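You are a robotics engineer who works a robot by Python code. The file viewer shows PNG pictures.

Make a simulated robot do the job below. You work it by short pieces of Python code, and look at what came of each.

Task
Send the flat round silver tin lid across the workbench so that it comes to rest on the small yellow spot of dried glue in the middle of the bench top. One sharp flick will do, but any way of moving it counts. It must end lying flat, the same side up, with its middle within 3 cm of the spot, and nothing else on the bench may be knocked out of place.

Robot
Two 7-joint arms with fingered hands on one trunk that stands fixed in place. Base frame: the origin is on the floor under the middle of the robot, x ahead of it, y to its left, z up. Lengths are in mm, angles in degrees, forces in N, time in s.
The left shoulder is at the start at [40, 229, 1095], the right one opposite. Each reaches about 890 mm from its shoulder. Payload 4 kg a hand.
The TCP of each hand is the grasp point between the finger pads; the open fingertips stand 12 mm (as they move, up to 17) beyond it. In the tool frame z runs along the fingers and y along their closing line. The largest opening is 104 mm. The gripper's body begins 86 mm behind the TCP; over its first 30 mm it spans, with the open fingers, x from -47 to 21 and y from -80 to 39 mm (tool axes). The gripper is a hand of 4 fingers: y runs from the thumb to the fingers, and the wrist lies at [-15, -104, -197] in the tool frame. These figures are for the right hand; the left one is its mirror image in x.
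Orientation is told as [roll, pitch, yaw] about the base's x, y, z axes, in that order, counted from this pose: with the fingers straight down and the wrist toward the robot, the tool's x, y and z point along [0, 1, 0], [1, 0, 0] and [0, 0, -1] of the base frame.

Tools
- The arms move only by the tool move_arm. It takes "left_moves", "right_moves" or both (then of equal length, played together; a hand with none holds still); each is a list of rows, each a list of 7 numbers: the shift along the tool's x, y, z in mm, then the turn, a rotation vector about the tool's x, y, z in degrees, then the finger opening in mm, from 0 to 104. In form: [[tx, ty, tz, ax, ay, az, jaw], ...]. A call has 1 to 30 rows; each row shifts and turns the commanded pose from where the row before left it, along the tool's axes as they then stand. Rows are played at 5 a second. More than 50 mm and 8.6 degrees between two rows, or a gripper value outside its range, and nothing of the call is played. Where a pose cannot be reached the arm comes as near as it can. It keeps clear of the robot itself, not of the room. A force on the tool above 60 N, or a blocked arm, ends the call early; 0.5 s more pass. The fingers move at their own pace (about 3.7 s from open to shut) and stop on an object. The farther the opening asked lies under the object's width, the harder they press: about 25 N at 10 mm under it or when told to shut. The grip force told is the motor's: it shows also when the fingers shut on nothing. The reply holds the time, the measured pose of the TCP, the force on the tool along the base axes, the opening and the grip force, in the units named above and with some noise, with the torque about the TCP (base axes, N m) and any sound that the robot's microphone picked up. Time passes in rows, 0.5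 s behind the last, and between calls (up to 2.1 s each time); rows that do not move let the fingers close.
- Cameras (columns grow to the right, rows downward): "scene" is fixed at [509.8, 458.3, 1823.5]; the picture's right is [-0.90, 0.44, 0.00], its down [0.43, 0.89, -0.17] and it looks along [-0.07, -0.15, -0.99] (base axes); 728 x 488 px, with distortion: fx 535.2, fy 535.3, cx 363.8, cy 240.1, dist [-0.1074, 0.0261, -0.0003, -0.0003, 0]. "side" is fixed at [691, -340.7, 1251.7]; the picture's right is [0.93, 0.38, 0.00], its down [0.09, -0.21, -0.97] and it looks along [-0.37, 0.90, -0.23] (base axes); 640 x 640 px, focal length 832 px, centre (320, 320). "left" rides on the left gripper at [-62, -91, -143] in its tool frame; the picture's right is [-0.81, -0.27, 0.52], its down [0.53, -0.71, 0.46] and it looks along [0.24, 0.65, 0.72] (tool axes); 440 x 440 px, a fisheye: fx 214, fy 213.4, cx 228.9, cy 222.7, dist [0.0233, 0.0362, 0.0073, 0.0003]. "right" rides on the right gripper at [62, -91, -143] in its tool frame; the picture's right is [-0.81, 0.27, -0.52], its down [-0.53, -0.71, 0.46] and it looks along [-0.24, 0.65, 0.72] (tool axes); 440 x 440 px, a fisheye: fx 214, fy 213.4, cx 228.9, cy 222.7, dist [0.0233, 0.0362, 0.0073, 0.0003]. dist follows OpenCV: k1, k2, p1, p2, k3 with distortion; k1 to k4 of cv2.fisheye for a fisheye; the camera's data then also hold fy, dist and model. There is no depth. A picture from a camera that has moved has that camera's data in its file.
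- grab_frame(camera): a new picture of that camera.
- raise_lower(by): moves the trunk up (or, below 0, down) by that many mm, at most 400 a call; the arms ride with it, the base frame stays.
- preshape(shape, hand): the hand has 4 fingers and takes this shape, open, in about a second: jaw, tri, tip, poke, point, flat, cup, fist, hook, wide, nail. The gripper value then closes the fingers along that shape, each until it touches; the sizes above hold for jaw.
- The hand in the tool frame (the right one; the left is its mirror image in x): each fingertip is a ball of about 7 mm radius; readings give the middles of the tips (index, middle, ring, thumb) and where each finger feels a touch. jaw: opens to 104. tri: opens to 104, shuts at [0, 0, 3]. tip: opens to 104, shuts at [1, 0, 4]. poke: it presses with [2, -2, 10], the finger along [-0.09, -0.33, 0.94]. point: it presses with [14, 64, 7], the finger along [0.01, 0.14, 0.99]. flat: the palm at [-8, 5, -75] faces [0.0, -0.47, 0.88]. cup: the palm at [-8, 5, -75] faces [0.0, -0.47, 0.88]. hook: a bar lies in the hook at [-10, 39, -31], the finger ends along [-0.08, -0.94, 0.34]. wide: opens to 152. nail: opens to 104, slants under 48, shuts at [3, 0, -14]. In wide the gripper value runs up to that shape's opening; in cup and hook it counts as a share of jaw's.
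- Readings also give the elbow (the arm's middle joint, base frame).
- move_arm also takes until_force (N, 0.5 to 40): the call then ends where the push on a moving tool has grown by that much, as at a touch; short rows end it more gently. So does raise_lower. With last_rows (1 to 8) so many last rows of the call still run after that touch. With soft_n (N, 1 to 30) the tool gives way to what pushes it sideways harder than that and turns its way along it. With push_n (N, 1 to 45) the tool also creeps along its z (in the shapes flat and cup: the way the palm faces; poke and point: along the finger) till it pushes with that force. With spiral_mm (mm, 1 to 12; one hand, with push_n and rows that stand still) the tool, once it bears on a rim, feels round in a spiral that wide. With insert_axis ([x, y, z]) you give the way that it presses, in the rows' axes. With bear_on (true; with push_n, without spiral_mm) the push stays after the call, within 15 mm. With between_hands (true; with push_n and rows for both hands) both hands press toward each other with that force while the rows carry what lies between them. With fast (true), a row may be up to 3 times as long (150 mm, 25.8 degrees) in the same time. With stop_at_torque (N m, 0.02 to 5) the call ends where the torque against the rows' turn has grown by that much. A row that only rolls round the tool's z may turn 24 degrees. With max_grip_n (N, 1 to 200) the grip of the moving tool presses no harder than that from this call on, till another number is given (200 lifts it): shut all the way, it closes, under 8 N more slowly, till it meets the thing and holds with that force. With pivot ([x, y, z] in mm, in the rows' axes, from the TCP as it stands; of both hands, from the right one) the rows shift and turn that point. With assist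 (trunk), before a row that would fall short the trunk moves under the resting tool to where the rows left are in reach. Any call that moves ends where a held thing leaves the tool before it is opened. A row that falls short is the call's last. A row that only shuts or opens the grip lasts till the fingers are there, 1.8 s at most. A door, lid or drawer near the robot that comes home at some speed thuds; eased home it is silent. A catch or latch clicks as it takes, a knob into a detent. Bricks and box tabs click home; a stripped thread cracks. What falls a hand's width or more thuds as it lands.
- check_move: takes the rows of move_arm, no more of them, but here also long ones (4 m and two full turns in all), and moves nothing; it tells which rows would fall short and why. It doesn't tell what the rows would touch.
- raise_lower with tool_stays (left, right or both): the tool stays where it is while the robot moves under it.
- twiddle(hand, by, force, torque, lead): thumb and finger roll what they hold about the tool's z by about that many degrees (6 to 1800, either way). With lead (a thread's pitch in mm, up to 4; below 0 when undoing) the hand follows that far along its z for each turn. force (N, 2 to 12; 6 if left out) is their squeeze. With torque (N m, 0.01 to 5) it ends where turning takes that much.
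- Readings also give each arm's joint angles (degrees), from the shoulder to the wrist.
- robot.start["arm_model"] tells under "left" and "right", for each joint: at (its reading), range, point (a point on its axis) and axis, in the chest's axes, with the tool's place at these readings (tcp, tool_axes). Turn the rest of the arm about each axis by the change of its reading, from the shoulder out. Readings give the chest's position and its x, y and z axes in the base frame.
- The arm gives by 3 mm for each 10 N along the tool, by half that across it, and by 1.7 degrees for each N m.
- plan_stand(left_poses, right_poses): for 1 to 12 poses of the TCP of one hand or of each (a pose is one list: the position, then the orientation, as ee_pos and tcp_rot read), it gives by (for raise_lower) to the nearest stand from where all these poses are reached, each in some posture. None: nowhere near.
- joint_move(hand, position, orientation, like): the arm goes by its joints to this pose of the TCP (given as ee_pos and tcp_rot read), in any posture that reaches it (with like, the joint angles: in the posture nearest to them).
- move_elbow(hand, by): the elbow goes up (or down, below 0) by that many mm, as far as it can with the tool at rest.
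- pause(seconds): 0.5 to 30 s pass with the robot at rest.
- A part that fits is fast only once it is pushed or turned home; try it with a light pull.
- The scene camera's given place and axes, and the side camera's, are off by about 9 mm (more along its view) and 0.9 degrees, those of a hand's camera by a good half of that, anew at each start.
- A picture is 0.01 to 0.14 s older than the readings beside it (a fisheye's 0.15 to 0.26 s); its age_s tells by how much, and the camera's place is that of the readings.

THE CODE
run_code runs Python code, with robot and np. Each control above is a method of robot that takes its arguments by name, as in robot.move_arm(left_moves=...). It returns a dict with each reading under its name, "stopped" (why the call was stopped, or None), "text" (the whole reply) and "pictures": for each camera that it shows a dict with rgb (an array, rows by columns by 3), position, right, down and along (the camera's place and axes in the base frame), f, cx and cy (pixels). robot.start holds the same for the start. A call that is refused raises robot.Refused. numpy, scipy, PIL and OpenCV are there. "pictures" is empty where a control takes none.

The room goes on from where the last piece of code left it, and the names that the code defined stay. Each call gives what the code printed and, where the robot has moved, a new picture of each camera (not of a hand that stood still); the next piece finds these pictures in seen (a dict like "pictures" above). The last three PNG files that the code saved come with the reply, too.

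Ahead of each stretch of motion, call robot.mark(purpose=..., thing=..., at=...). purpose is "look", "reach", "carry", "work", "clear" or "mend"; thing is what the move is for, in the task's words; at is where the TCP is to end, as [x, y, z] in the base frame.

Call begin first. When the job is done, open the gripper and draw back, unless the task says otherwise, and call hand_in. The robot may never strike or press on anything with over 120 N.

Request:
begin()

```text
The code runs in /workdir/runs/start0.
time: 0.0
left_ee_pos: [421.3, 466.1, 1065.6]
left_tcp_rot: [0.0, 0.1, 0.5]
left_force: [0.2, -0.1, 0.1]
left_wrist_torque: [0.0, 0.02, -0.01]
left_opening: 103.6
left_grip_force: 0.0
left_shape: jaw
left_fingertips: [[-6.2, 58.3, 3.4], [10.7, 59.0, 3.4], [27.9, 60.5, 0.3], [0.5, -58.3, 1.5]]
left_joint angles: [16.3, 79.7, 24.5, 116.4, 82.3, -96.8, 22.3]
left_elbow: [82.6, 569.8, 1054.5]
right_ee_pos: [521.3, 60.4, 1152.5]
right_tcp_rot: [0.0, 0.0, 0.0]
right_force: [-1.4, -0.6, 0.0]
right_wrist_torque: [0.01, -0.01, 0.04]
right_opening: 103.6
right_grip_force: 0.1
right_shape: jaw
right_fingertips: [[5.8, 57.9, 3.2], [-11.1, 59.0, 4.3], [-28.4, 58.9, 0.3], [0.0, -59.3, 1.9]]
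right_joint angles: [119.1, 9.0, -81.2, 86.7, -99.1, 96.9, -103.4]
right_elbow: [339.1, -251.4, 1266.9]
trunk travel left (down, up): [-300.0, 207.0]
chest position: [15.5, -0.4, 1095.1]
chest axes: [[0.9999, -0.0001, -0.0135], [0.0, 1.0, 0.0], [0.0135, 0.0, 0.9999]]
at 0 s; pictures: scene, right, left, side
```

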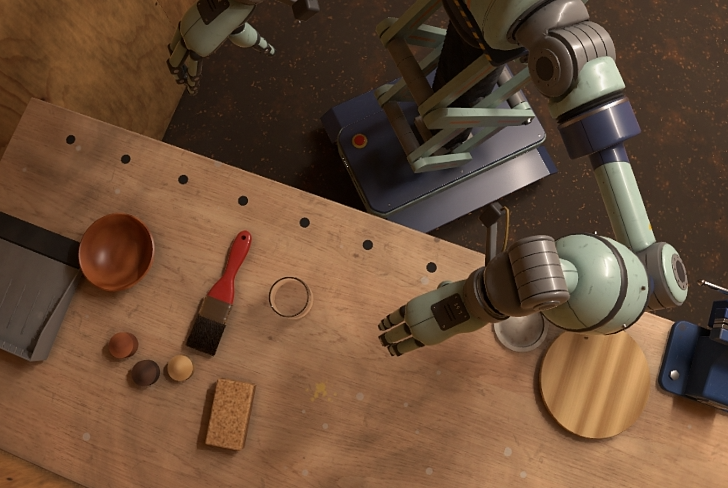

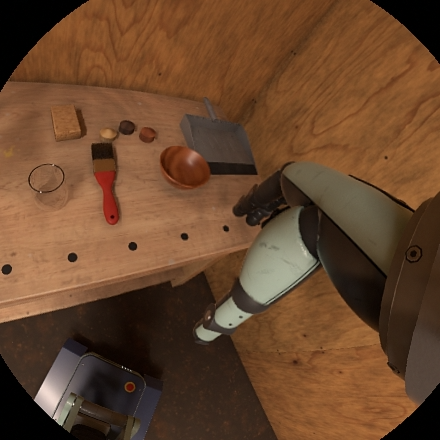

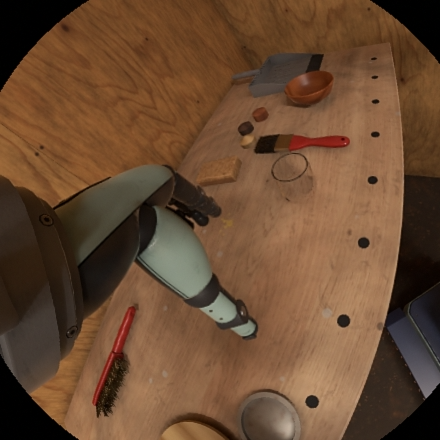

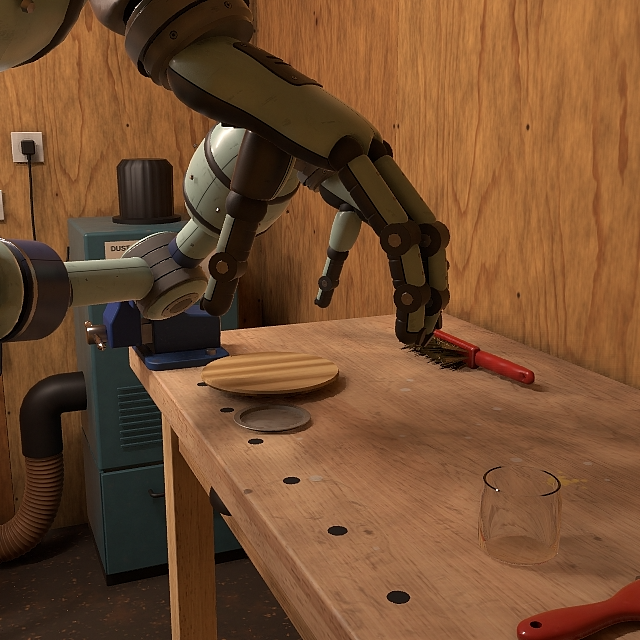

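```python
import cv2
from PIL import Image
S=robot.start
print(S.keys())
P=S['pictures']
for k,v in P.items():
    print(k,{a:(b if a!='rgb' else b.shape) for a,b in v.items()})
def crop(pic,x0,y0,x1,y1,s,name):
    im=Image.fromarray(pic['rgb']).crop((x0,y0,x1,y1)).resize(((x1-x0)*s,(y1-y0)*s),Image.BICUBIC); im.save(name)
crop(P['scene'],260,240,680,488,3,'a.png')
crop(P['side'],180,320,640,600,3,'b.png')
crop(P['left'],140,140,400,440,4,'c.png')
print(S['arm_model'])
```

```text
dict_keys(['stopped', 'text', 'time', 'left_ee_pos', 'left_tcp_rot', 'left_force', 'left_wrist_torque', 'left_opening', 'left_grip_force', 'left_shape', 'left_fingertips', 'left_joint angles', 'left_elbow', 'right_ee_pos', 'right_tcp_rot', 'right_force', 'right_wrist_torque', 'right_opening', 'right_grip_force', 'right_shape', 'right_fingertips', 'right_joint angles', 'right_elbow', 'trunk travel left (down, up)', 'chest position', 'chest axes', 'pictures', 'arm_model'])
scene {'position': array([ 509.8,  458.3, 1823.5]), 'right': array([-0.9003,  0.4352,  0.    ]), 'down': array([ 0.4289,  0.8874, -0.1691]), 'along': array([-0.0736, -0.1523, -0.9856]), 'f': 535.2, 'cx': 363.8, 'cy': 240.1, 'fy': 535.3, 'dist': array([-0.1074,  0.0261, -0.0003, -0.0003,  0.    ]), 'model': 'radial', 'age_s': 0.062, 'rgb': (488, 728, 3)}
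right {'position': array([ 431.2,  120.9, 1295.9]), 'right': array([ 0.2735, -0.8109,  0.5173]), 'down': array([-0.7143, -0.5314, -0.4554]), 'along': array([ 0.6443, -0.2449, -0.7245]), 'f': 214.0, 'cx': 228.9, 'cy': 222.7, 'fy': 213.4, 'dist': array([0.0233, 0.0362, 0.0073, 0.0003]), 'model': 'fisheye', 'age_s': 0.205, 'rgb': (440, 440, 3)}
left {'position': array([ 330. ,  404.9, 1207.3]), 'right': array([-0.2684, -0.8134, -0.5161]), 'down': array([-0.7185,  0.5259, -0.4552]), 'along': array([ 0.6418,  0.2487, -0.7256]), 'f': 214.0, 'cx': 228.9, 'cy': 222.7, 'fy': 213.4, 'dist': array([0.0233, 0.0362, 0.0073, 0.0003]), 'model': 'fisheye', 'age_s': 0.19, 'rgb': (440, 440, 3)}
side {'position': array([ 691. , -340.7, 1251.7]), 'right': array([0.9252, 0.3794, 0.    ]), 'down': array([ 0.0863, -0.2104, -0.9738]), 'along': array([-0.3695,  0.901 , -0.2275]), 'f': 832.4, 'cx': 320.0, 'cy': 320.0, 'age_s': 0.084, 'rgb': (640, 640, 3)}
{'left': {'at': [16.32, 79.65, 24.51, 116.39, 82.33, -96.84, 22.3], 'range': [[-66.0, 170.0], [-23.0, 147.0], [-147.0, 147.0], [2.0, 144.0], [-164.0, 164.0], [-115.0, 115.0], [-172.0, 172.0]], 'point': [[25.3, 157.9, 0.7], [25.3, 228.8, 0.7], [30.7, 330.5, -17.0], [66.3, 570.0, -38.4], [143.3, 560.4, 33.0], [282.3, 481.0, 175.7], [316.5, 481.2, 132.6]], 'axis': [[0.0, -1.0, 0.0], [0.9558, 0.0, 0.2939], [-0.0528, -0.9837, 0.1717], [0.6596, -0.1634, -0.7336], [-0.6481, 0.3705, -0.6653], [-0.2892, -0.928, -0.2351], [-0.6223, -0.0044, 0.7828]], 'slides': [False, False, False, False, False, False, False], 'tcp': [391.9, 466.7, -18.8], 'tool_axes': [[-0.0084, 1.0, -0.0011], [0.9996, 0.0085, 0.0259], [0.0259, -0.0008, -0.9997]]}, 'right': {'at': [119.07, 8.99, -81.24, 86.75, -99.11, 96.88, -103.4], 'range': [[-66.0, 170.0], [-23.0, 147.0], [-147.0, 147.0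], [2.0, 144.0], [-164.0, 164.0], [-115.0, 115.0], [-172.0, 172.0]], 'point': [[25.3, -158.0, 0.7], [25.3, -229.0, 0.7], [113.8, -245.1, 51.5], [322.2, -253.1, 176.4], [358.9, -162.1, 214.8], [381.8, 45.1, 265.6], [416.1, 45.0, 222.6]], 'axis': [[0.0, -1.0, 0.0], [0.4976, 0.0, -0.8674], [0.8567, -0.1564, 0.4915], [-0.5125, -0.1504, 0.8454], [0.1068, 0.9657, 0.2366], [-0.7602, 0.2326, -0.6066], [0.6235, -0.0015, -0.7819]], 'slides': [False, False, False, False, False, False, False], 'tcp': [491.6, 59.8, 71.2], 'tool_axes': [[0.0017, 1.0, -0.0006], [0.9996, -0.0016, 0.0274], [0.0274, -0.0006, -0.9996]]}}
at 0 s; pictures: a.png, b.png, c.png
```

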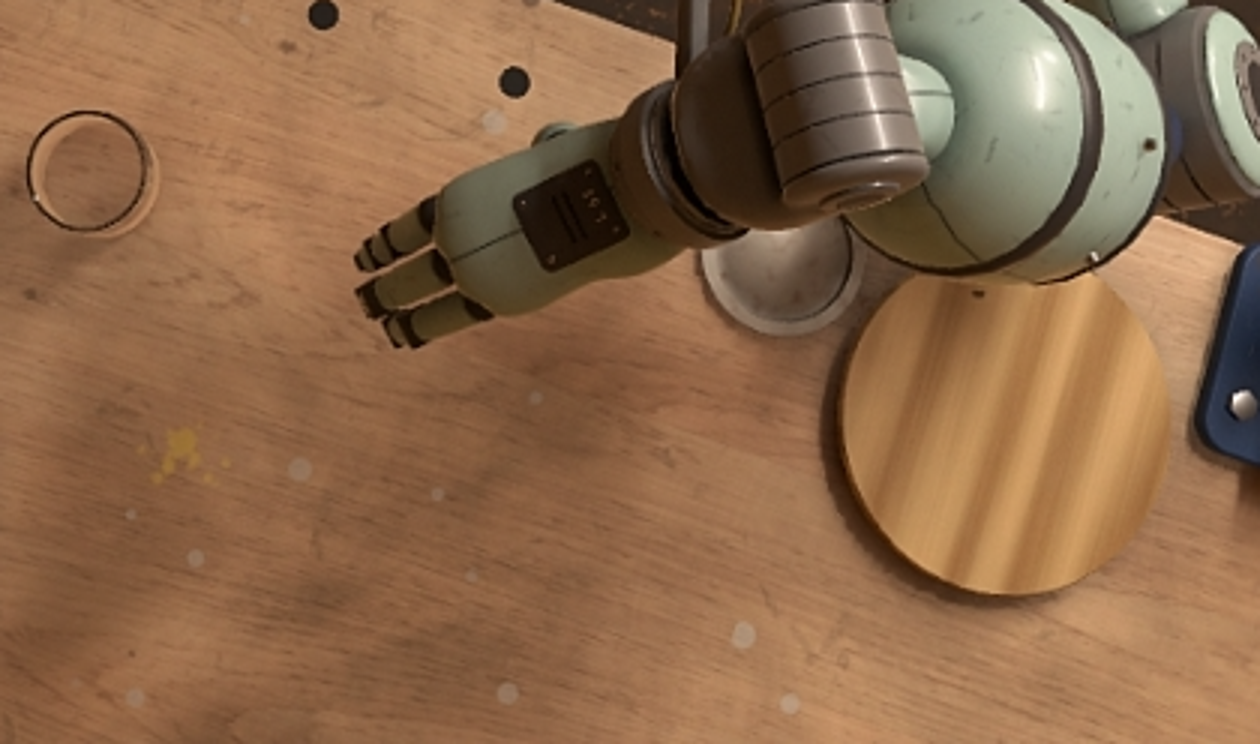

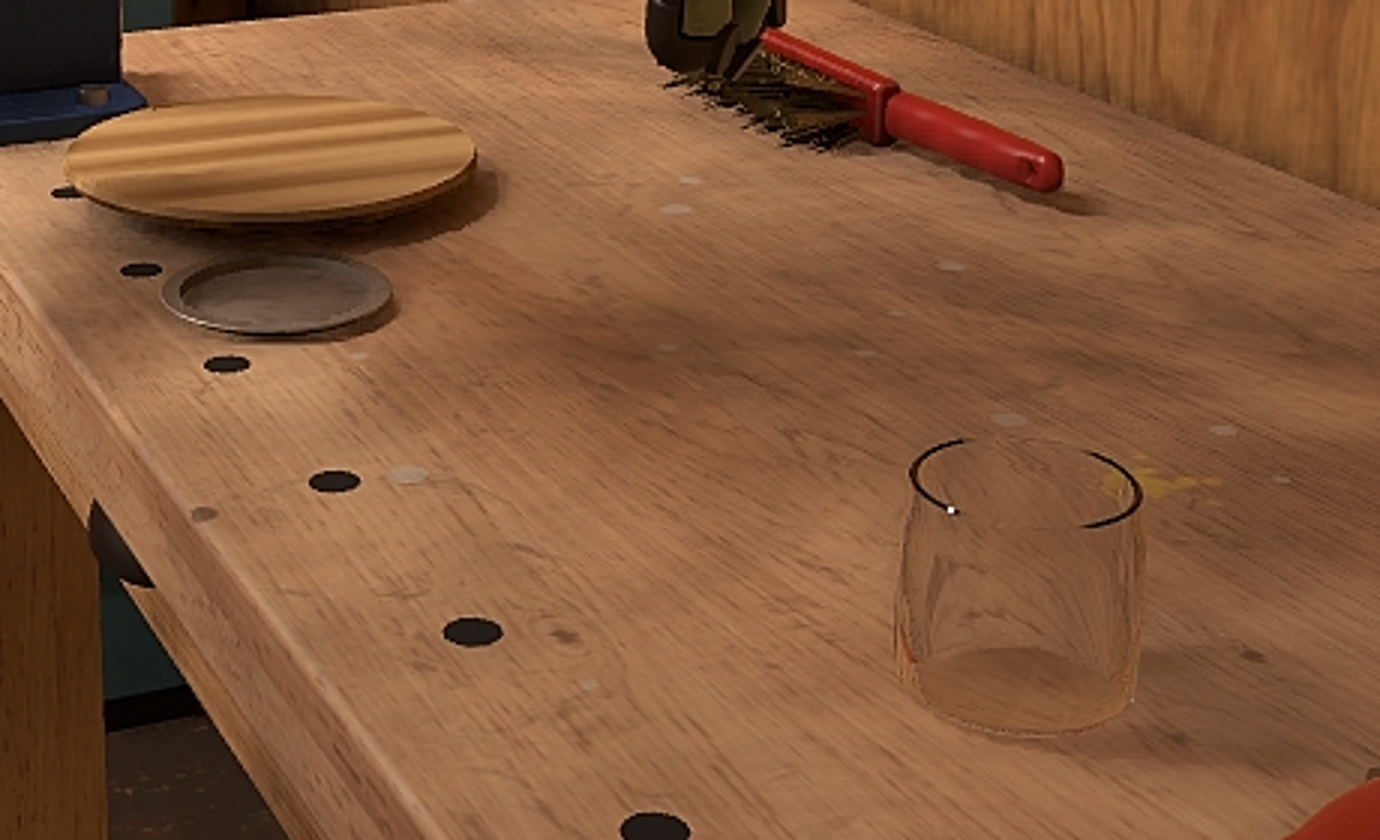

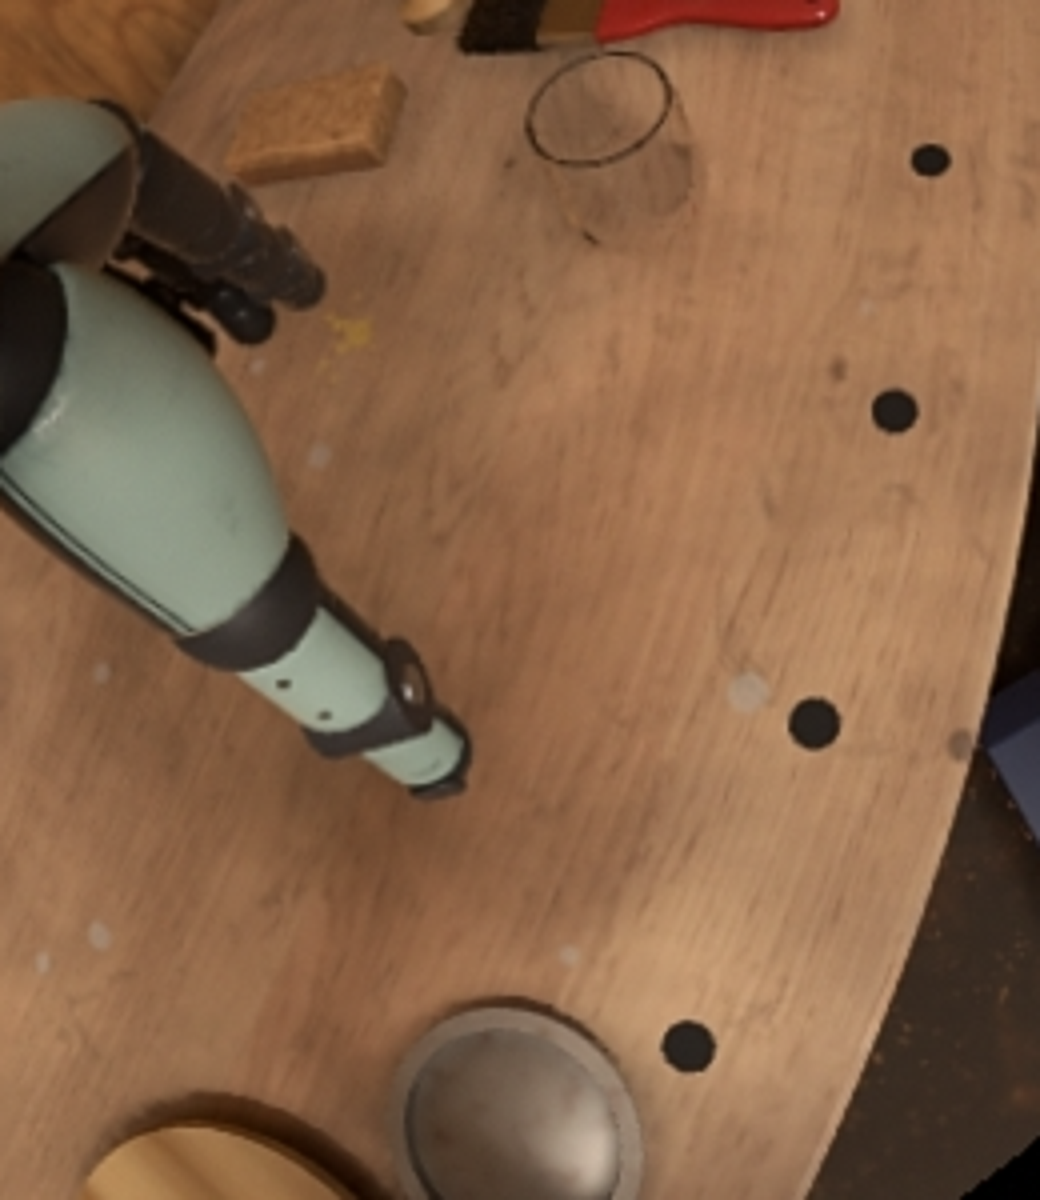

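```python
from scipy.optimize import least_squares
from scipy.spatial.transform import Rotation as Rot
def Kof(p): return np.array([[p['f'],0,p['cx']],[0,p.get('fy',p['f']),p['cy']],[0,0,1.]])
def Rof(p):
    R=np.array([p['right'],p['down'],p['along']]).T
    u,s,vt=np.linalg.svd(R); return u@vt
def pose(p,c=None):
    R=Rof(p); t=np.array(p['position'],float)
    if c is not None:
        t=t+R@c[:3]; R=R@Rot.from_rotvec(np.radians(c[3:6])).as_matrix()
    return R,t
def proj(p,X,c=None):
    R,t=pose(p,c); X=np.atleast_2d(X).astype(float); Y=((X-t)@R).reshape(-1,1,3)
    if p.get('model')=='fisheye':
        uv,_=cv2.fisheye.projectPoints(Y,np.zeros(3),np.zeros(3),Kof(p),np.array(p['dist']))
    else:
        uv,_=cv2.projectPoints(Y,np.zeros(3),np.zeros(3),Kof(p),np.array(p.get('dist',np.zeros(5)),float))
    return uv.reshape(-1,2)
def ray(p,uv,c=None):
    R,t=pose(p,c); uv=np.array(uv,float).reshape(-1,1,2)
    if p.get('model')=='fisheye': n=cv2.fisheye.undistortPoints(uv,Kof(p),np.array(p['dist']))
    else: n=cv2.undistortPoints(uv,Kof(p),np.array(p.get('dist',np.zeros(5)),float))
    n=n.reshape(-1,2); d=np.c_[n,np.ones(len(n))]@R.T
    return t,d/np.linalg.norm(d,axis=1)[:,None]
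def onz(p,uv,z,c=None):
    t,d=ray(p,uv,c); return t+d*((z-t[2])/d[:,2])[:,None]
def darkc(p,uv,r):
    g=p['rgb'].astype(float).mean(2); u,v=uv
    x0=max(u-r,0);y0=max(v-r,0)
    w=g[y0:v+r+1,x0:u+r+1]; bg=np.percentile(w,75); lo=w.min()
    m=np.clip((bg-w)/(bg-lo),0,1); m[m<0.3]=0
    yy,xx=np.mgrid[:w.shape[0],:w.shape[1]]
    return np.array([(m*xx).sum()/m.sum()+x0,(m*yy).sum()/m.sum()+y0])
obs={'scene':{1:(70,139),2:(126,159),3:(183,180),4:(243,201),5:(304,223),6:(368,245),7:(431,267)},
'left':{1:(374,59),2:(375,77),3:(375,101),4:(375,134),5:(372,180),6:(363,243),7:(343,321),8:(312,401)},
'side':{5:(398,597),6:(338,531),7:(291,480),8:(255,441)},
'right':{1:(226,229),2:(184,237),3:(133,246),4:(72,258),5:(6,269)}}
O=[]
for k in obs:
    for i,uv in obs[k].items():
        O.append((k,i,darkc(P[k],uv,{'side':14,'left':8 if i>3 else 6,'right':6,'scene':8}[k])))
def sc(x,y): return np.array([260+x/3-.5,240+y/3-.5])
def si(x,y): return np.array([180+x/3-.5,320+y/3-.5])
def le(x,y): return np.array([140+x/4-.5,140+y/4-.5])
O+=[('scene','w1',sc(494,121)),('side','w1',si(406,475)),('left','w1',le(748,691)),
('scene','w2',sc(300,469)),('side','w2',si(1008,420)),('left','w2',le(319,455)),
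('scene','w3',sc(195,558)),('side','w3',si(1223,430)),
('scene','w4',sc(743,635)),('side','w4',si(676,209)),('left','w4',le(99,936)),
('scene','w5',sc(790,704)),('side','w5',si(689,180)),('left','w5',le(42,962)),
('scene','w6',sc(507,693)),('side','w6',si(951,267)),
('scene','g',sc(182,445)),('side','g',si(1147,486)),('left','g',le(352,333)),
('side','w7',si(357,357)),('left','w7',le(569,956))]
ids=list(dict.fromkeys(o[1] for o in O)); cams=['scene','side','left','right']
x0=[0]*24+[900]
for i in ids:
    o=[o for o in O if o[1]==i][0]; x0+=list(onz(P[o[0]],o[2],900)[0,:2])
def res(x):
    r=[]
    for k,i,uv in O:
        j=ids.index(i); c=x[6*cams.index(k):][:6]
        r+=list((proj(P[k],[x[25+2*j],x[26+2*j],x[24]],c)[0]-uv)/0.4)
    for n,k in enumerate(cams):
        s=1 if n<2 else .55
        r+=list(x[6*n:6*n+6]/(np.array([5,5,8,.5,.5,.5])*s))
    return np.array(r)
sol=least_squares(res,x0); x=sol.x
cov=np.linalg.inv(sol.jac.T@sol.jac); sd=np.sqrt(np.diag(cov))
np.set_printoptions(precision=2,suppress=True,linewidth=150)
print(sol.cost,len(O)); C={k:x[6*n:6*n+6] for n,k in enumerate(cams)}; print(C); ZT=x[24]; print(ZT,sd[24])
L={i:x[25+2*j:27+2*j] for j,i in enumerate(ids)}
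for j,i in enumerate(ids): print(i,L[i],sd[25+2*j:27+2*j])
crop(P['side'],220,390,330,445,12,'a.png'); crop(P['left'],225,380,325,440,12,'b.png'); crop(P['scene'],480,295,570,365,12,'c.png')
```

```text
364.87931999483976 45
{'scene': array([11.32, -0.12, 44.87, -0.13,  1.55, -0.8 ]), 'side': array([-15.83, -18.  ,  80.72,  -0.35,  -0.19,  -0.39]), 'left': array([ -7.74,  17.13, -11.44,  -0.57,   0.55,  -0.12]), 'right': array([26.67, -6.97, 50.62,  0.48,  1.86,  0.06])}
907.3807978184557 3.6229299409278473
1 [798.38 -44.02] [4.09 3.41]
2 [720.41  33.54] [3.53 2.87]
3 [642.37 110.83] [3.04 2.44]
4 [564.63 187.6 ] [2.67 2.18]
5 [487.81 263.64] [2.41 2.08]
6 [408.57 342.18] [2.34 2.18]
7 [329.18 420.75] [2.47 2.45]
8 [249.4  502.79] [2.79 2.9 ]
w1 [348.86 435.03] [2.45 2.5 ]
w2 [523.87 557.93] [2.74 3.15]
w3 [593.7  576.75] [3.01 3.3 ]
w4 [348.59 739.86] [2.86 4.45]
w5 [341.86 783.49] [2.95 4.8 ]
w6 [474.93 710.21] [2.84 4.21]
g [575.2  520.72] [2.88 2.94]
w7 [290.58 526.09] [2.68 3.01]
at 0 s; pictures: a.png, b.png, c.png
```

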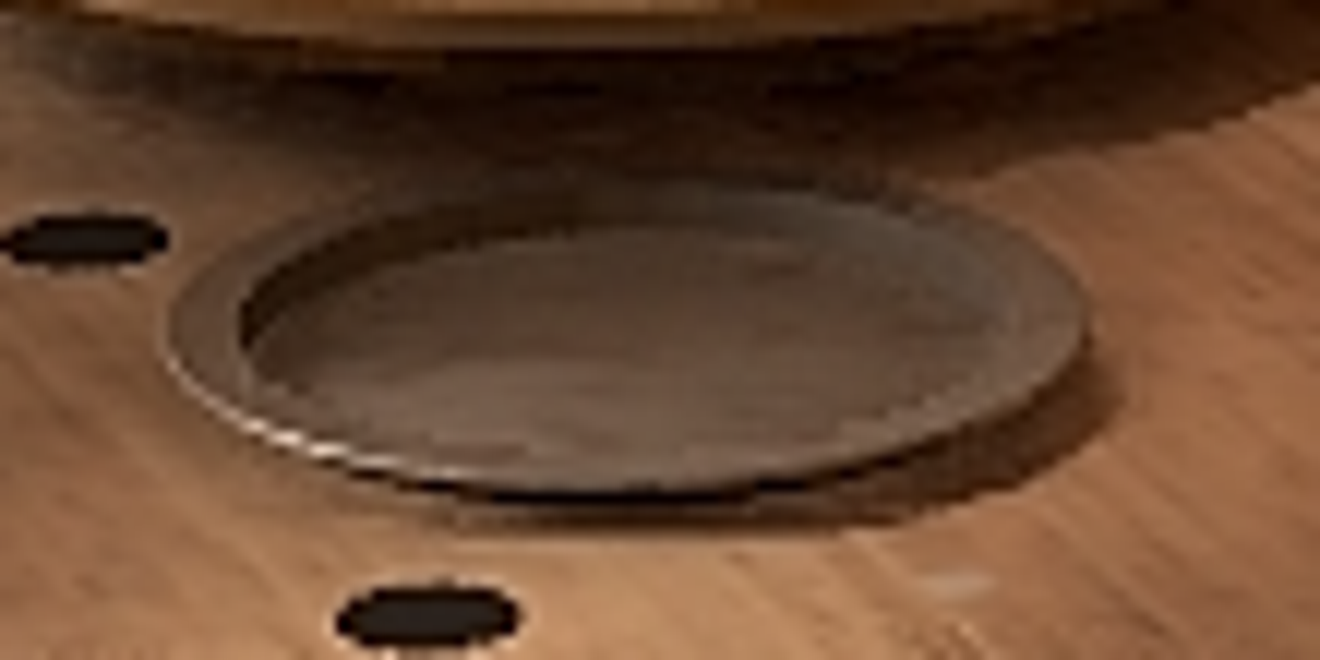

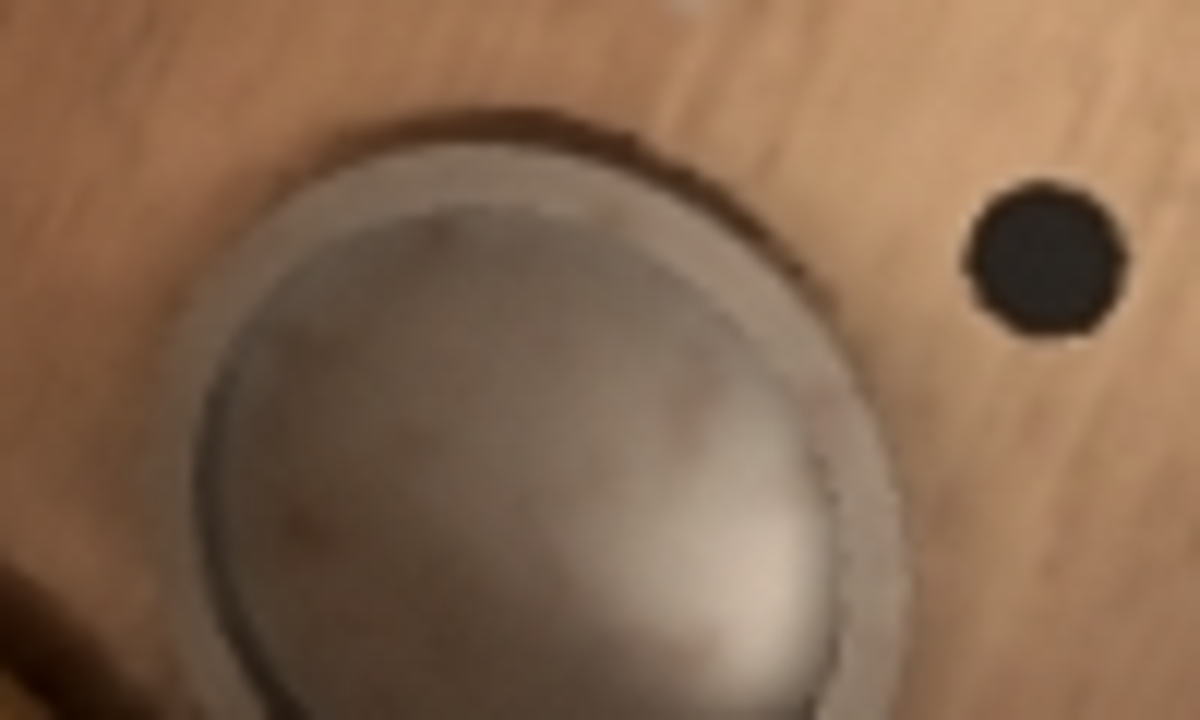

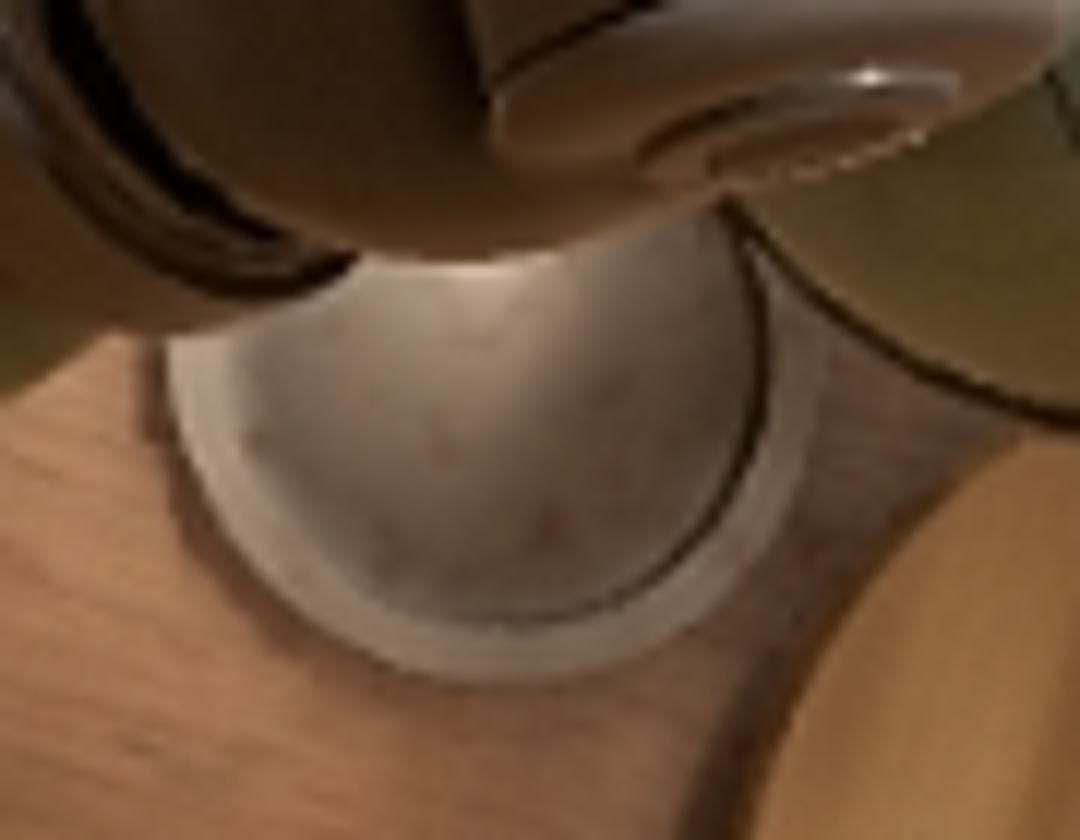

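```python
def tri(lst):
    A=np.zeros((3,3));b=np.zeros(3)
    for t,d in lst:
        d=d.ravel();M=np.eye(3)-np.outer(d,d);A+=M;b+=M@t
    X=np.linalg.solve(A,b)
    return X,[round(float(np.linalg.norm(np.cross(X-t,d.ravel()))),1) for t,d in lst]
import itertools
for i in ids:
    oo=[o for o in O if o[1]==i]
    for a,b in itertools.combinations(oo,2):
        print(i,a[0],b[0],*tri([ray(P[a[0]],a[2]),ray(P[b[0]],b[2])]))
for o in O: print(o, onz(P[o[0]],o[2],900)[0])
print(sol.status,sol.nfev,sol.fun)
```

```text
1 scene left [ 865.06 -106.65  875.85] [5.4, 5.4]
1 scene right [835.17 -65.69 865.44] [49.7, 49.7]
1 left right [735.85   9.12 946.11] [11.1, 11.1]
2 scene left [778.99 -19.81 876.87] [4.6, 4.6]
2 scene right [724.03  38.5  911.14] [54.5, 54.5]
2 left right [657.7   84.29 954.44] [12.5, 12.5]
3 scene left [693.43  66.   877.23] [3.6, 3.6]
3 scene right [623.92 128.55 965.85] [54.9, 54.9]
3 left right [583.03 155.67 963.36] [13.6, 13.6]
4 scene left [607.84 152.19 878.07] [2.9, 2.9]
4 scene right [544.27 200.15 998.96] [50.4, 50.4]
4 left right [512.43 222.95 972.55] [15.1, 15.1]
5 scene left [522.7  237.86 878.53] [2.1, 2.1]
5 scene side [521.63 237.14 884.09] [0.1, 0.1]
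5 scene right [ 476.16  265.17 1005.1 ] [44.1, 44.1]
5 left side [520.84 241.39 881.71] [0.6, 0.6]
5 left right [446.08 285.85 982.2 ] [16.6, 16.6]
5 side right [453.76 387.63 778.08] [23.2, 23.2]
6 scene left [437.48 323.82 879.38] [1.6, 1.6]
6 scene side [436.87 322.81 884.61] [0.7, 0.7]
6 left side [435.78 325.99 883.15] [0.8, 0.8]
7 scene left [352.55 409.36 880.5 ] [1.2, 1.2]
7 scene side [352.32 407.99 885.31] [1.4, 1.4]
7 left side [351.   409.97 884.65] [1.0, 1.0]
8 left side [269.22 491.7  894.47] [0.1, 0.1]
w1 scene side [373.5  422.96 885.24] [1.5, 1.5]
w1 scene left [374.13 424.71 883.01] [1.4, 1.4]
w1 side left [372.26 425.37 884.54] [1.3, 1.3]
w2 scene side [562.96 553.04 886.17] [0.9, 0.9]
w2 scene left [562.91 555.31 883.7 ] [2.1, 2.1]
w2 side left [561.5  556.93 884.41] [0.0, 0.0]
w3 scene side [638.24 572.01 886.85] [0.6, 0.6]
w4 scene side [376.91 747.2  887.98] [2.0, 2.0]
w4 scene left [375.96 749.61 885.27] [2.7, 2.7]
w4 side left [373.7  749.92 886.75] [0.4, 0.4]
w5 scene side [370.02 793.54 888.15] [2.3, 2.3]
w5 scene left [369.47 795.99 885.46] [2.5, 2.5]
w5 side left [367.06 795.08 887.5 ] [0.1, 0.1]
w6 scene side [511.71 715.88 887.24] [1.5, 1.5]
g scene side [617.96 511.83 886.01] [0.7, 0.7]
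g scene left [617.54 514.99 885.71] [3.2, 3.2]
g side left [617.21 518.27 883.76] [0.8, 0.8]
w7 side left [310.32 522.5  885.13] [1.2, 1.2]
('scene', 1, array([ 70.12, 139.18])) [853.47 -97.14 900.  ]
('scene', 2, array([125.23, 158.76])) [770.21 -12.26 900.  ]
('scene', 3, array([182.69, 179.14])) [687.29  72.22 900.  ]
('scene', 4, array([242.56, 200.3 ])) [604.23 156.67 900.  ]
('scene', 5, array([304.15, 222.14])) [521.56 240.92 900.  ]
('scene', 6, array([367.31, 244.45])) [438.68 325.24 900.  ]
('scene', 7, array([431.07, 266.99])) [356.13 409.27 900.  ]
('left', 1, array([373.4 ,  58.31])) [826.91 -63.56 900.  ]
('left', 2, array([374.29,  76.79])) [748.51  14.65 900.  ]
('left', 3, array([375.14, 101.09])) [669.26  92.93 900.  ]
('left', 4, array([374.87, 134.01])) [590.15 171.8  900.  ]
('left', 5, array([372.19, 179.61])) [510.7  250.74 900.  ]
('left', 6, array([363.18, 242.32])) [430.99 330.39 900.  ]
('left', 7, array([343.13, 320.47])) [350.89 410.16 900.  ]
('left', 8, array([311.7 , 401.28])) [270.37 490.2  900.  ]
('side', 5, array([397.9 , 596.81])) [528.84 212.1  900.  ]
('side', 6, array([337.15, 530.26])) [446.88 294.93 900.  ]
('side', 7, array([291.06, 480.02])) [364.4 378.  900. ]
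('side', 8, array([257.18, 434.94])) [275.67 478.79 900.  ]
('right', 1, array([225.53, 228.16])) [761.86  -9.82 900.  ]
('right', 2, array([184.07, 236.14])) [678.94  72.09 900.  ]
('right', 3, array([132.28, 245.78])) [596.68 153.82 900.  ]
('right', 4, array([ 72.07, 257.01])) [514.39 235.02 900.  ]
('right', 5, array([  6.27, 268.97])) [432.43 316.24 900.  ]
('scene', 'w1', array([424.17, 279.83])) [377.07 424.   900.  ]
('side', 'w1', array([314.83, 477.83])) [384.74 392.17 900.  ]
('left', 'w1', array([326.5 , 312.25])) [371.36 424.95 900.  ]
('scene', 'w2', array([359.5 , 395.83])) [563.   551.79 900.  ]
('side', 'w2', array([515.5, 459.5])) [567.02 518.93 900.  ]
('left', 'w2', array([219.25, 253.25])) [550.27 549.56 900.  ]
('scene', 'w3', array([324.5, 425.5])) [637.06 570.49 900.  ]
('side', 'w3', array([587.17, 462.83])) [639.56 538.8  900.  ]
('scene', 'w4', array([507.17, 451.17])) [380.56 743.98 900.  ]
('side', 'w4', array([404.83, 389.17])) [385.32 711.05 900.  ]
('left', 'w4', array([164.25, 373.5 ])) [371.6  735.31 900.  ]
('scene', 'w5', array([522.83, 474.17])) [374.04 789.85 900.  ]
('side', 'w5', array([409.17, 379.5 ])) [378.2  756.32 900.  ]
('left', 'w5', array([150., 380.])) [365.52 779.71 900.  ]
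('scene', 'w6', array([428.5, 470.5])) [513.13 712.67 900.  ]
('side', 'w6', array([496.5, 408.5])) [516.61 678.39 900.  ]
('scene', 'g', array([320.17, 387.83])) [617.03 511.13 900.  ]
('side', 'g', array([561.83, 481.5 ])) [620.11 478.94 900.  ]
('left', 'g', array([227.5 , 222.75])) [603.69 513.01 900.  ]
('side', 'w7', array([298.5, 438.5])) [324.88 486.69 900.  ]
('left', 'w7', array([281.75, 378.5 ])) [312.23 517.62 900.  ]
2 6 [-0.83 -0.62  0.8   0.2   2.08  0.59  1.51  0.23 -1.35 -0.93 -0.81 -0.63 -0.56 -0.6  -0.14 -1.21 -0.15 -0.3  -0.56  0.54 -0.28  0.82 -0.22 -0.98
  0.08 -0.18  0.33 -0.07 -4.97  1.32 -0.21 -1.21 -0.05 -1.35  0.21 -1.64 -2.18  9.8  -2.09  0.58  0.87 -0.4   2.57 -0.52  1.91 -0.45 -0.66  0.11
 -0.36 -0.48  1.02 -1.83  1.35  0.43 -0.17  0.28 -0.19  0.49 -0.1   0.18 -0.02  1.44 -0.73  2.15 -0.09 -0.2   0.32 -1.47  0.7   0.04 -0.3  -0.6
  0.95 -1.74  0.59  0.91  0.24 -0.32  0.32 -0.29  0.2   1.58 -0.23  0.58  1.58 -0.14  0.84 -3.3   1.87 -0.32  2.26 -0.02  5.61 -0.27  3.1  -1.6
 -3.17 -3.6  10.09 -0.69 -0.38 -0.78 -2.82  6.23 -2.6  -2.08  2.01 -0.43  9.7  -2.53 11.5   1.74  6.76  0.2 ]
at 0 s; pictures: none, as the robot has not moved
```

```python
O=[(k,(i+1 if k=='right' else i),(si(227,364.5) if (k,i)==('side',8) else uv)) for k,i,uv in O]
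sol=least_squares(res,x0); x=sol.x
cov=np.linalg.inv(sol.jac.T@sol.jac); sd=np.sqrt(np.diag(cov))
print(sol.cost,len(O)); C={k:x[6*n:6*n+6] for n,k in enumerate(cams)}; print(C); ZT=x[24]; print(ZT,sd[24])
L={i:x[25+2*j:27+2*j] for j,i in enumerate(ids)}
for j,i in enumerate(ids): print(i,L[i],sd[25+2*j:27+2*j])
def z12(o,pts,s=12): return np.array(o)+np.array(pts)/s-.5
def circ(d,g):
    def f(q):
        return np.concatenate([np.linalg.norm(onz(P[k],uv,q[2],C[k])[:,:2]-q[:2],axis=1)-q[3] for k,uv in d.items()])
    s=least_squares(f,g); return s.x,np.abs(s.fun).max()
outer={'side':z12((220,390),[(165,330),(1090,325),(620,494),(640,172),(320,456),(900,455),(950,215)]),
'left':z12((225,380),[(490,142),(908,570),(150,470),(740,240),(860,390),(290,200)]),
'scene':z12((480,295),[(168,360),(500,682),(828,370),(260,580),(730,590)])}
inner={'side':z12((220,390),[(238,325),(1015,320),(620,195),(400,225)]),
'left':z12((225,380),[(490,205),(838,570),(195,470),(735,320),(240,660)]),
'scene':z12((480,295),[(225,360),(500,625),(772,360),(700,545),(305,545)])}
print('outer',circ(outer,[270,570,890,45])); print('inner',circ(inner,[270,570,890,40]))
disc={'scene':[sc(843,420),sc(1005,595),sc(1170,430),sc(890,540),sc(1120,550),sc(900,298)],'side':[si(64,158),si(477,152),si(270,95),si(260,217)],'left':[le(200,1125),le(90,1180),le(330,1185)]}
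print('disc',circ(disc,[220,750,900,90]))
gl={'scene':[sc(28,170),sc(88,112),sc(146,172),sc(88,230)],'side':[si(911,470),si(1141,495),si(950,509),si(1100,524),si(960,441),si(1100,455)],'left':[le(528,120),le(670,100),le(615,53),le(580,164)]}
print('glass',circ(gl,[590,350,950,30]))
print('edge',onz(P['scene'],[(30,98),(300,188),(480,250),(670,320)],ZT,C['scene']))
print('brush',onz(P['left'],[(133,308),(100,410),(125,370)],ZT+15,C['left']))
print('back edge',onz(P['side'],[(640,390),(450,315)],ZT,C['side']))
print('cork',onz(P['scene'],[(255,385),(243,450)],ZT+25,C['scene']))
```

```text
9.496967568668497 45
{'scene': array([-0.61, -0.48, -1.  , -0.03,  0.15, -0.53]), 'side': array([ 0.26, -0.89,  3.85, -0.26, -0.06, -0.06]), 'left': array([-0.17,  1.01, -2.02,  0.12,  0.36, -0.24]), 'right': array([ 0.7 , -0.21,  3.38, -0.1 ,  0.04,  0.15])}
882.0973006183743 3.756052467665985
1 [ 861.62 -102.11] [4.54 3.93]
2 [776.41 -16.85] [3.91 3.27]
3 [691.01  68.23] [3.35 2.73]
4 [605.71 153.4 ] [2.88 2.34]
5 [520.67 238.21] [2.53 2.13]
6 [435.47 323.33] [2.39 2.2 ]
7 [350.18 408.34] [2.47 2.44]
8 [264.93 493.11] [2.76 2.87]
w1 [371.43 423.63] [2.46 2.49]
w2 [560.59 555.59] [2.9  3.16]
w3 [635.95 575.8 ] [3.22 3.32]
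w4 [372.37 750.77] [2.9  4.49]
w5 [365.33 797.38] [2.99 4.85]
w6 [508.18 719.65] [2.97 4.25]
g [615.92 515.26] [3.07 2.95]
w7 [309.03 521.56] [2.67 3.01]
outer (array([251.95, 565.82, 886.54,  48.9 ]), np.float64(1.345915863940185))
inner (array([252.03, 565.87, 886.76,  41.  ]), np.float64(0.4597421379949367))
disc (array([181.05, 708.59, 900.49,  98.65]), np.float64(4.42098133003995))
glass (array([594.95, 355.53, 946.7 ,  32.21]), np.float64(0.899227263792433))
edge [[ 909.37 -221.39  882.1 ]
 [ 501.72  177.24  882.1 ]
 [ 257.18  418.89  882.1 ]
 [  -1.31  683.46  882.1 ]]
brush [[537.07 813.02 897.1 ]
 [313.52 989.31 897.1 ]
 [397.31 862.37 897.1 ]]
back edge [[ 681.42  875.43  882.1 ]
 [ 319.76 1234.17  882.1 ]]
cork [[710.64 462.9  907.1 ]
 [772.59 551.95 907.1 ]]
at 0 s; pictures: none, as the robot has not moved
```

```python
R0=np.array([[0,1,0],[1,0,0],[0,0,-1.]]).T
def Rrpy(r): return Rot.from_euler('xyz',r,degrees=True).as_matrix()@R0
def rows_for(p0,Ra,poses,jaw):
    rows=[];p=np.array(p0,float);R=Ra
    for q,Q in poses:
        rows.append([float(v) for v in list(R.T@(q-p))+list(np.degrees(Rot.from_matrix(R.T@Q).as_rotvec()))+[jaw]]);p=q;R=Q
    return rows
def line(p0,Ra,p1,Rb,n,ease=True):
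    p0=np.array(p0,float);p1=np.array(p1,float);rv=Rot.from_matrix(Ra.T@Rb).as_rotvec();out=[]
    for i in range(1,n+1):
        s=i/n
        if ease: s=(1-np.cos(np.pi*s))/2
        out.append((p0+(p1-p0)*s,Ra@Rot.from_rotvec(rv*s).as_matrix()))
    return out
lid=np.array([252,565.8]);spot=L['g'].copy();u=(spot-lid)/np.linalg.norm(spot-lid);print(u,np.linalg.norm(spot-lid))
p0=np.array(S['left_ee_pos']);Ra=Rrpy(S['left_tcp_rot'])
for rpy in ([0,0,0],[0,0,20],[0,-10,20],[0,-10,35],[0,-19,30]):
    Rb=Rrpy(rpy);a=np.r_[lid+22*u,ZT+11];b=np.r_[spot+22*u,ZT+11]
    ps=line(p0,Ra,a+[0,0,30],Rb,8,False)+[(a,Rb)]+line(a,Rb,b,Rb,10,False)+line(b,Rb,b+[-120,0,150],Rb,5,False)
    print(rpy,robot.check_move(left_moves=rows_for(p0,Ra,ps,104))['text'])
```

```text
[ 0.99 -0.14] 367.4141323289299
[0, 0, 0] every row is in reach
left fingertips at the last pose, as now bent (base frame): [[574.0, 506.0, 1041.0], [575.0, 523.0, 1040.0], [576.0, 540.0, 1044.0], [457.0, 512.0, 1041.0]]
[0, 0, 20] every row is in reach
left fingertips at the last pose, as now bent (base frame): [[573.0, 527.0, 1041.0], [568.0, 543.0, 1039.0], [563.0, 560.0, 1043.0], [461.0, 493.0, 1041.0]]
[0, -10, 20] every row is in reach
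left fingertips at the last pose, as now bent (base frame): [[572.0, 527.0, 1051.0], [567.0, 543.0, 1050.0], [562.0, 559.0, 1054.0], [462.0, 493.0, 1031.0]]
[0, -10, 35] every row is in reach
left fingertips at the last pose, as now bent (base frame): [[566.0, 541.0, 1050.0], [558.0, 556.0, 1049.0], [548.0, 570.0, 1053.0], [468.0, 480.0, 1031.0]]
[0, -19, 30] every row is in reach
left fingertips at the last pose, as now bent (base frame): [[567.0, 535.0, 1059.0], [560.0, 550.0, 1059.0], [551.0, 565.0, 1063.0], [468.0, 485.0, 1022.0]]
at 0 s; pictures: scene, side
```

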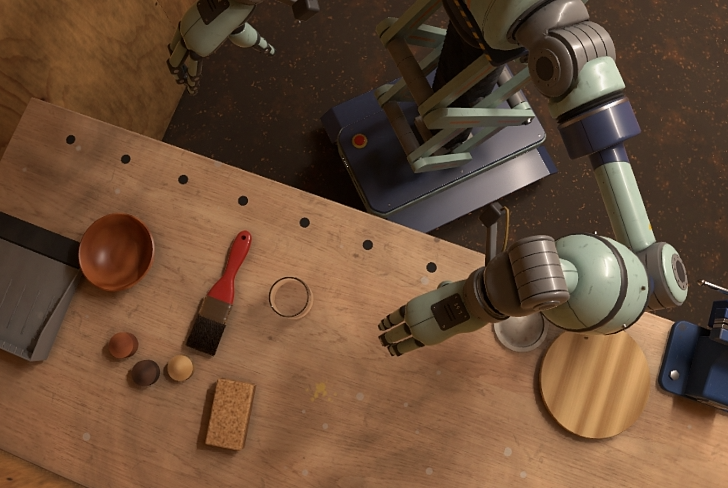

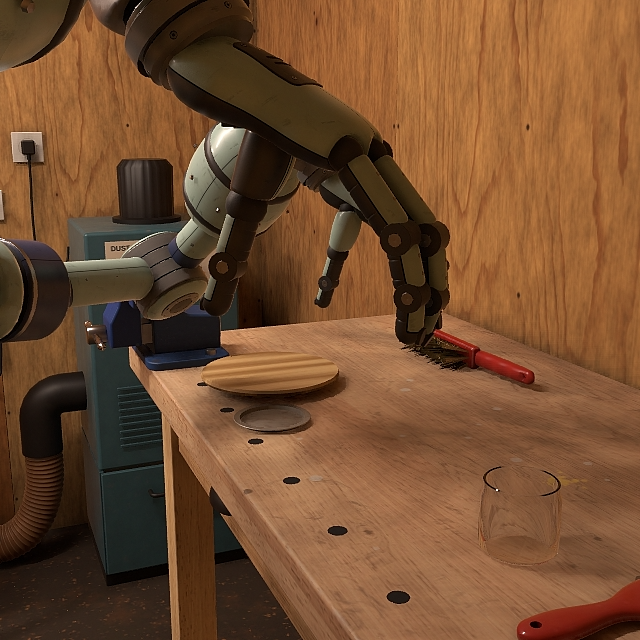

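```python
M=S['arm_model']['left'];cp=np.array(S['chest position']);cA=np.array(S['chest axes']).T
def fk(q):
    R=np.eye(3);t=np.zeros(3);pts=[]
    for i in range(7):
        p=np.array(M['point'][i]);pts.append(cp+cA@(R@p+t))
        r=Rot.from_rotvec(np.array(M['axis'][i])*np.radians(q[i]-M['at'][i])).as_matrix()
        t=t+R@(p-r@p);R=R@r
    return cp+cA@(R@np.array(M['tcp'])+t),cA@R@np.array(M['tool_axes']).T,pts
def ik(q0,p,Rw):
    def f(q):
        a,b,_=fk(q);return np.r_[a-p,5*np.degrees(Rot.from_matrix(b.T@Rw).as_rotvec()),0.05*(q-q0)]
    lo,hi=np.array(M['range']).T
    return least_squares(f,q0,bounds=(lo,hi)).x
for rpy in ([0,0,0],[0,-10,0],[0,-10,20],[0,-10,35]):
    Rb=Rrpy(rpy);q=np.array(M['at'])
    for seg in (line(p0,Ra,a,Rb,8,False),line(a,Rb,b,Rb,8,False)):
        for p,Q in seg:q=ik(q,p,Q)
        print(rpy,q,fk(q)[2][3],fk(q)[2][5])
robot.mark(purpose='reach',thing='silver tin lid',at=[float(v) for v in a])
r=robot.preshape(shape='poke',hand='left');print(r['text'])
```

```text
[0, 0, 0] [ -13.35   39.13   66.21  122.37   65.94 -108.3   -15.98] [ -4.87 467.52 849.77] [ 169.37  577.82 1090.36]
[0, 0, 0] [ 49.57  40.64  -3.56  69.87  40.58 -84.95 -10.4 ] [260.4  451.37 948.24] [ 533.26  527.26 1090.36]
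[0, -10, 0] [ -12.47   32.54   71.2   124.26   68.02 -103.03  -21.46] [ -8.97 438.11 824.95] [ 136.69  577.82 1069.23]
[0, -10, 0] [ 40.7   37.88   6.79  78.76  39.08 -79.1  -12.42] [239.56 442.81 910.69] [ 500.6   527.27 1069.23]
[0, -10, 20] [-15.23  30.02  68.59 133.32  53.39 -99.27  -3.31] [-23.08 425.37 818.42] [ 139.84  530.02 1069.25]
[0, -10, 20] [ 39.29  36.03   3.1   85.2   21.95 -80.95  10.74] [240.12 432.42 899.85] [ 503.74  479.47 1069.24]
[0, -10, 35] [-17.43  30.38  64.   138.56  40.7  -99.51  12.41] [-31.32 426.35 821.15] [ 152.89  496.47 1069.26]
[0, -10, 35] [ 40.87  35.27  -2.3   86.14  10.47 -85.4   27.27] [248.3  426.34 902.12] [ 516.8   445.91 1069.25]
time: 1.6
left_ee_pos: [421.2, 465.7, 1065.8]
left_tcp_rot: [-0.1, 0.1, 0.7]
left_force: [0.0, 0.6, 0.1]
left_wrist_torque: [-0.02, -0.01, -0.03]
left_opening: 0.0
left_grip_force: 0.0
left_shape: poke
left_fingertips: [[-3.0, -4.0, 1.5], [9.1, -4.0, -42.0], [25.2, -6.7, -50.1], [-15.1, 3.2, -36.4]]
left_joint angles: [16.7, 79.7, 24.2, 116.4, 82.3, -96.9, 22.6]
left_elbow: [80.0, 569.0, 1057.5]
right_ee_pos: [521.4, 60.0, 1152.4]
right_tcp_rot: [-0.1, 0.0, 0.0]
right_force: [0.2, -0.7, 0.7]
right_wrist_torque: [0.01, 0.0, 0.01]
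right_opening: 103.6
right_grip_force: 0.2
right_shape: jaw
right_fingertips: [[5.8, 57.9, 3.2], [-11.1, 59.0, 4.3], [-28.4, 58.9, 0.3], [0.0, -59.3, 1.9]]
right_joint angles: [119.1, 9.0, -81.3, 86.8, -99.1, 96.9, -103.4]
right_elbow: [339.1, -251.4, 1266.9]
trunk travel left (down, up): [-300.0, 207.0]
chest position: [15.5, -0.4, 1095.1]
chest axes: [[0.9999, 0.0, -0.0134], [0.0, 1.0, -0.0001], [0.0134, 0.0001, 0.9999]]
at 2 s; pictures: scene, left, side
```

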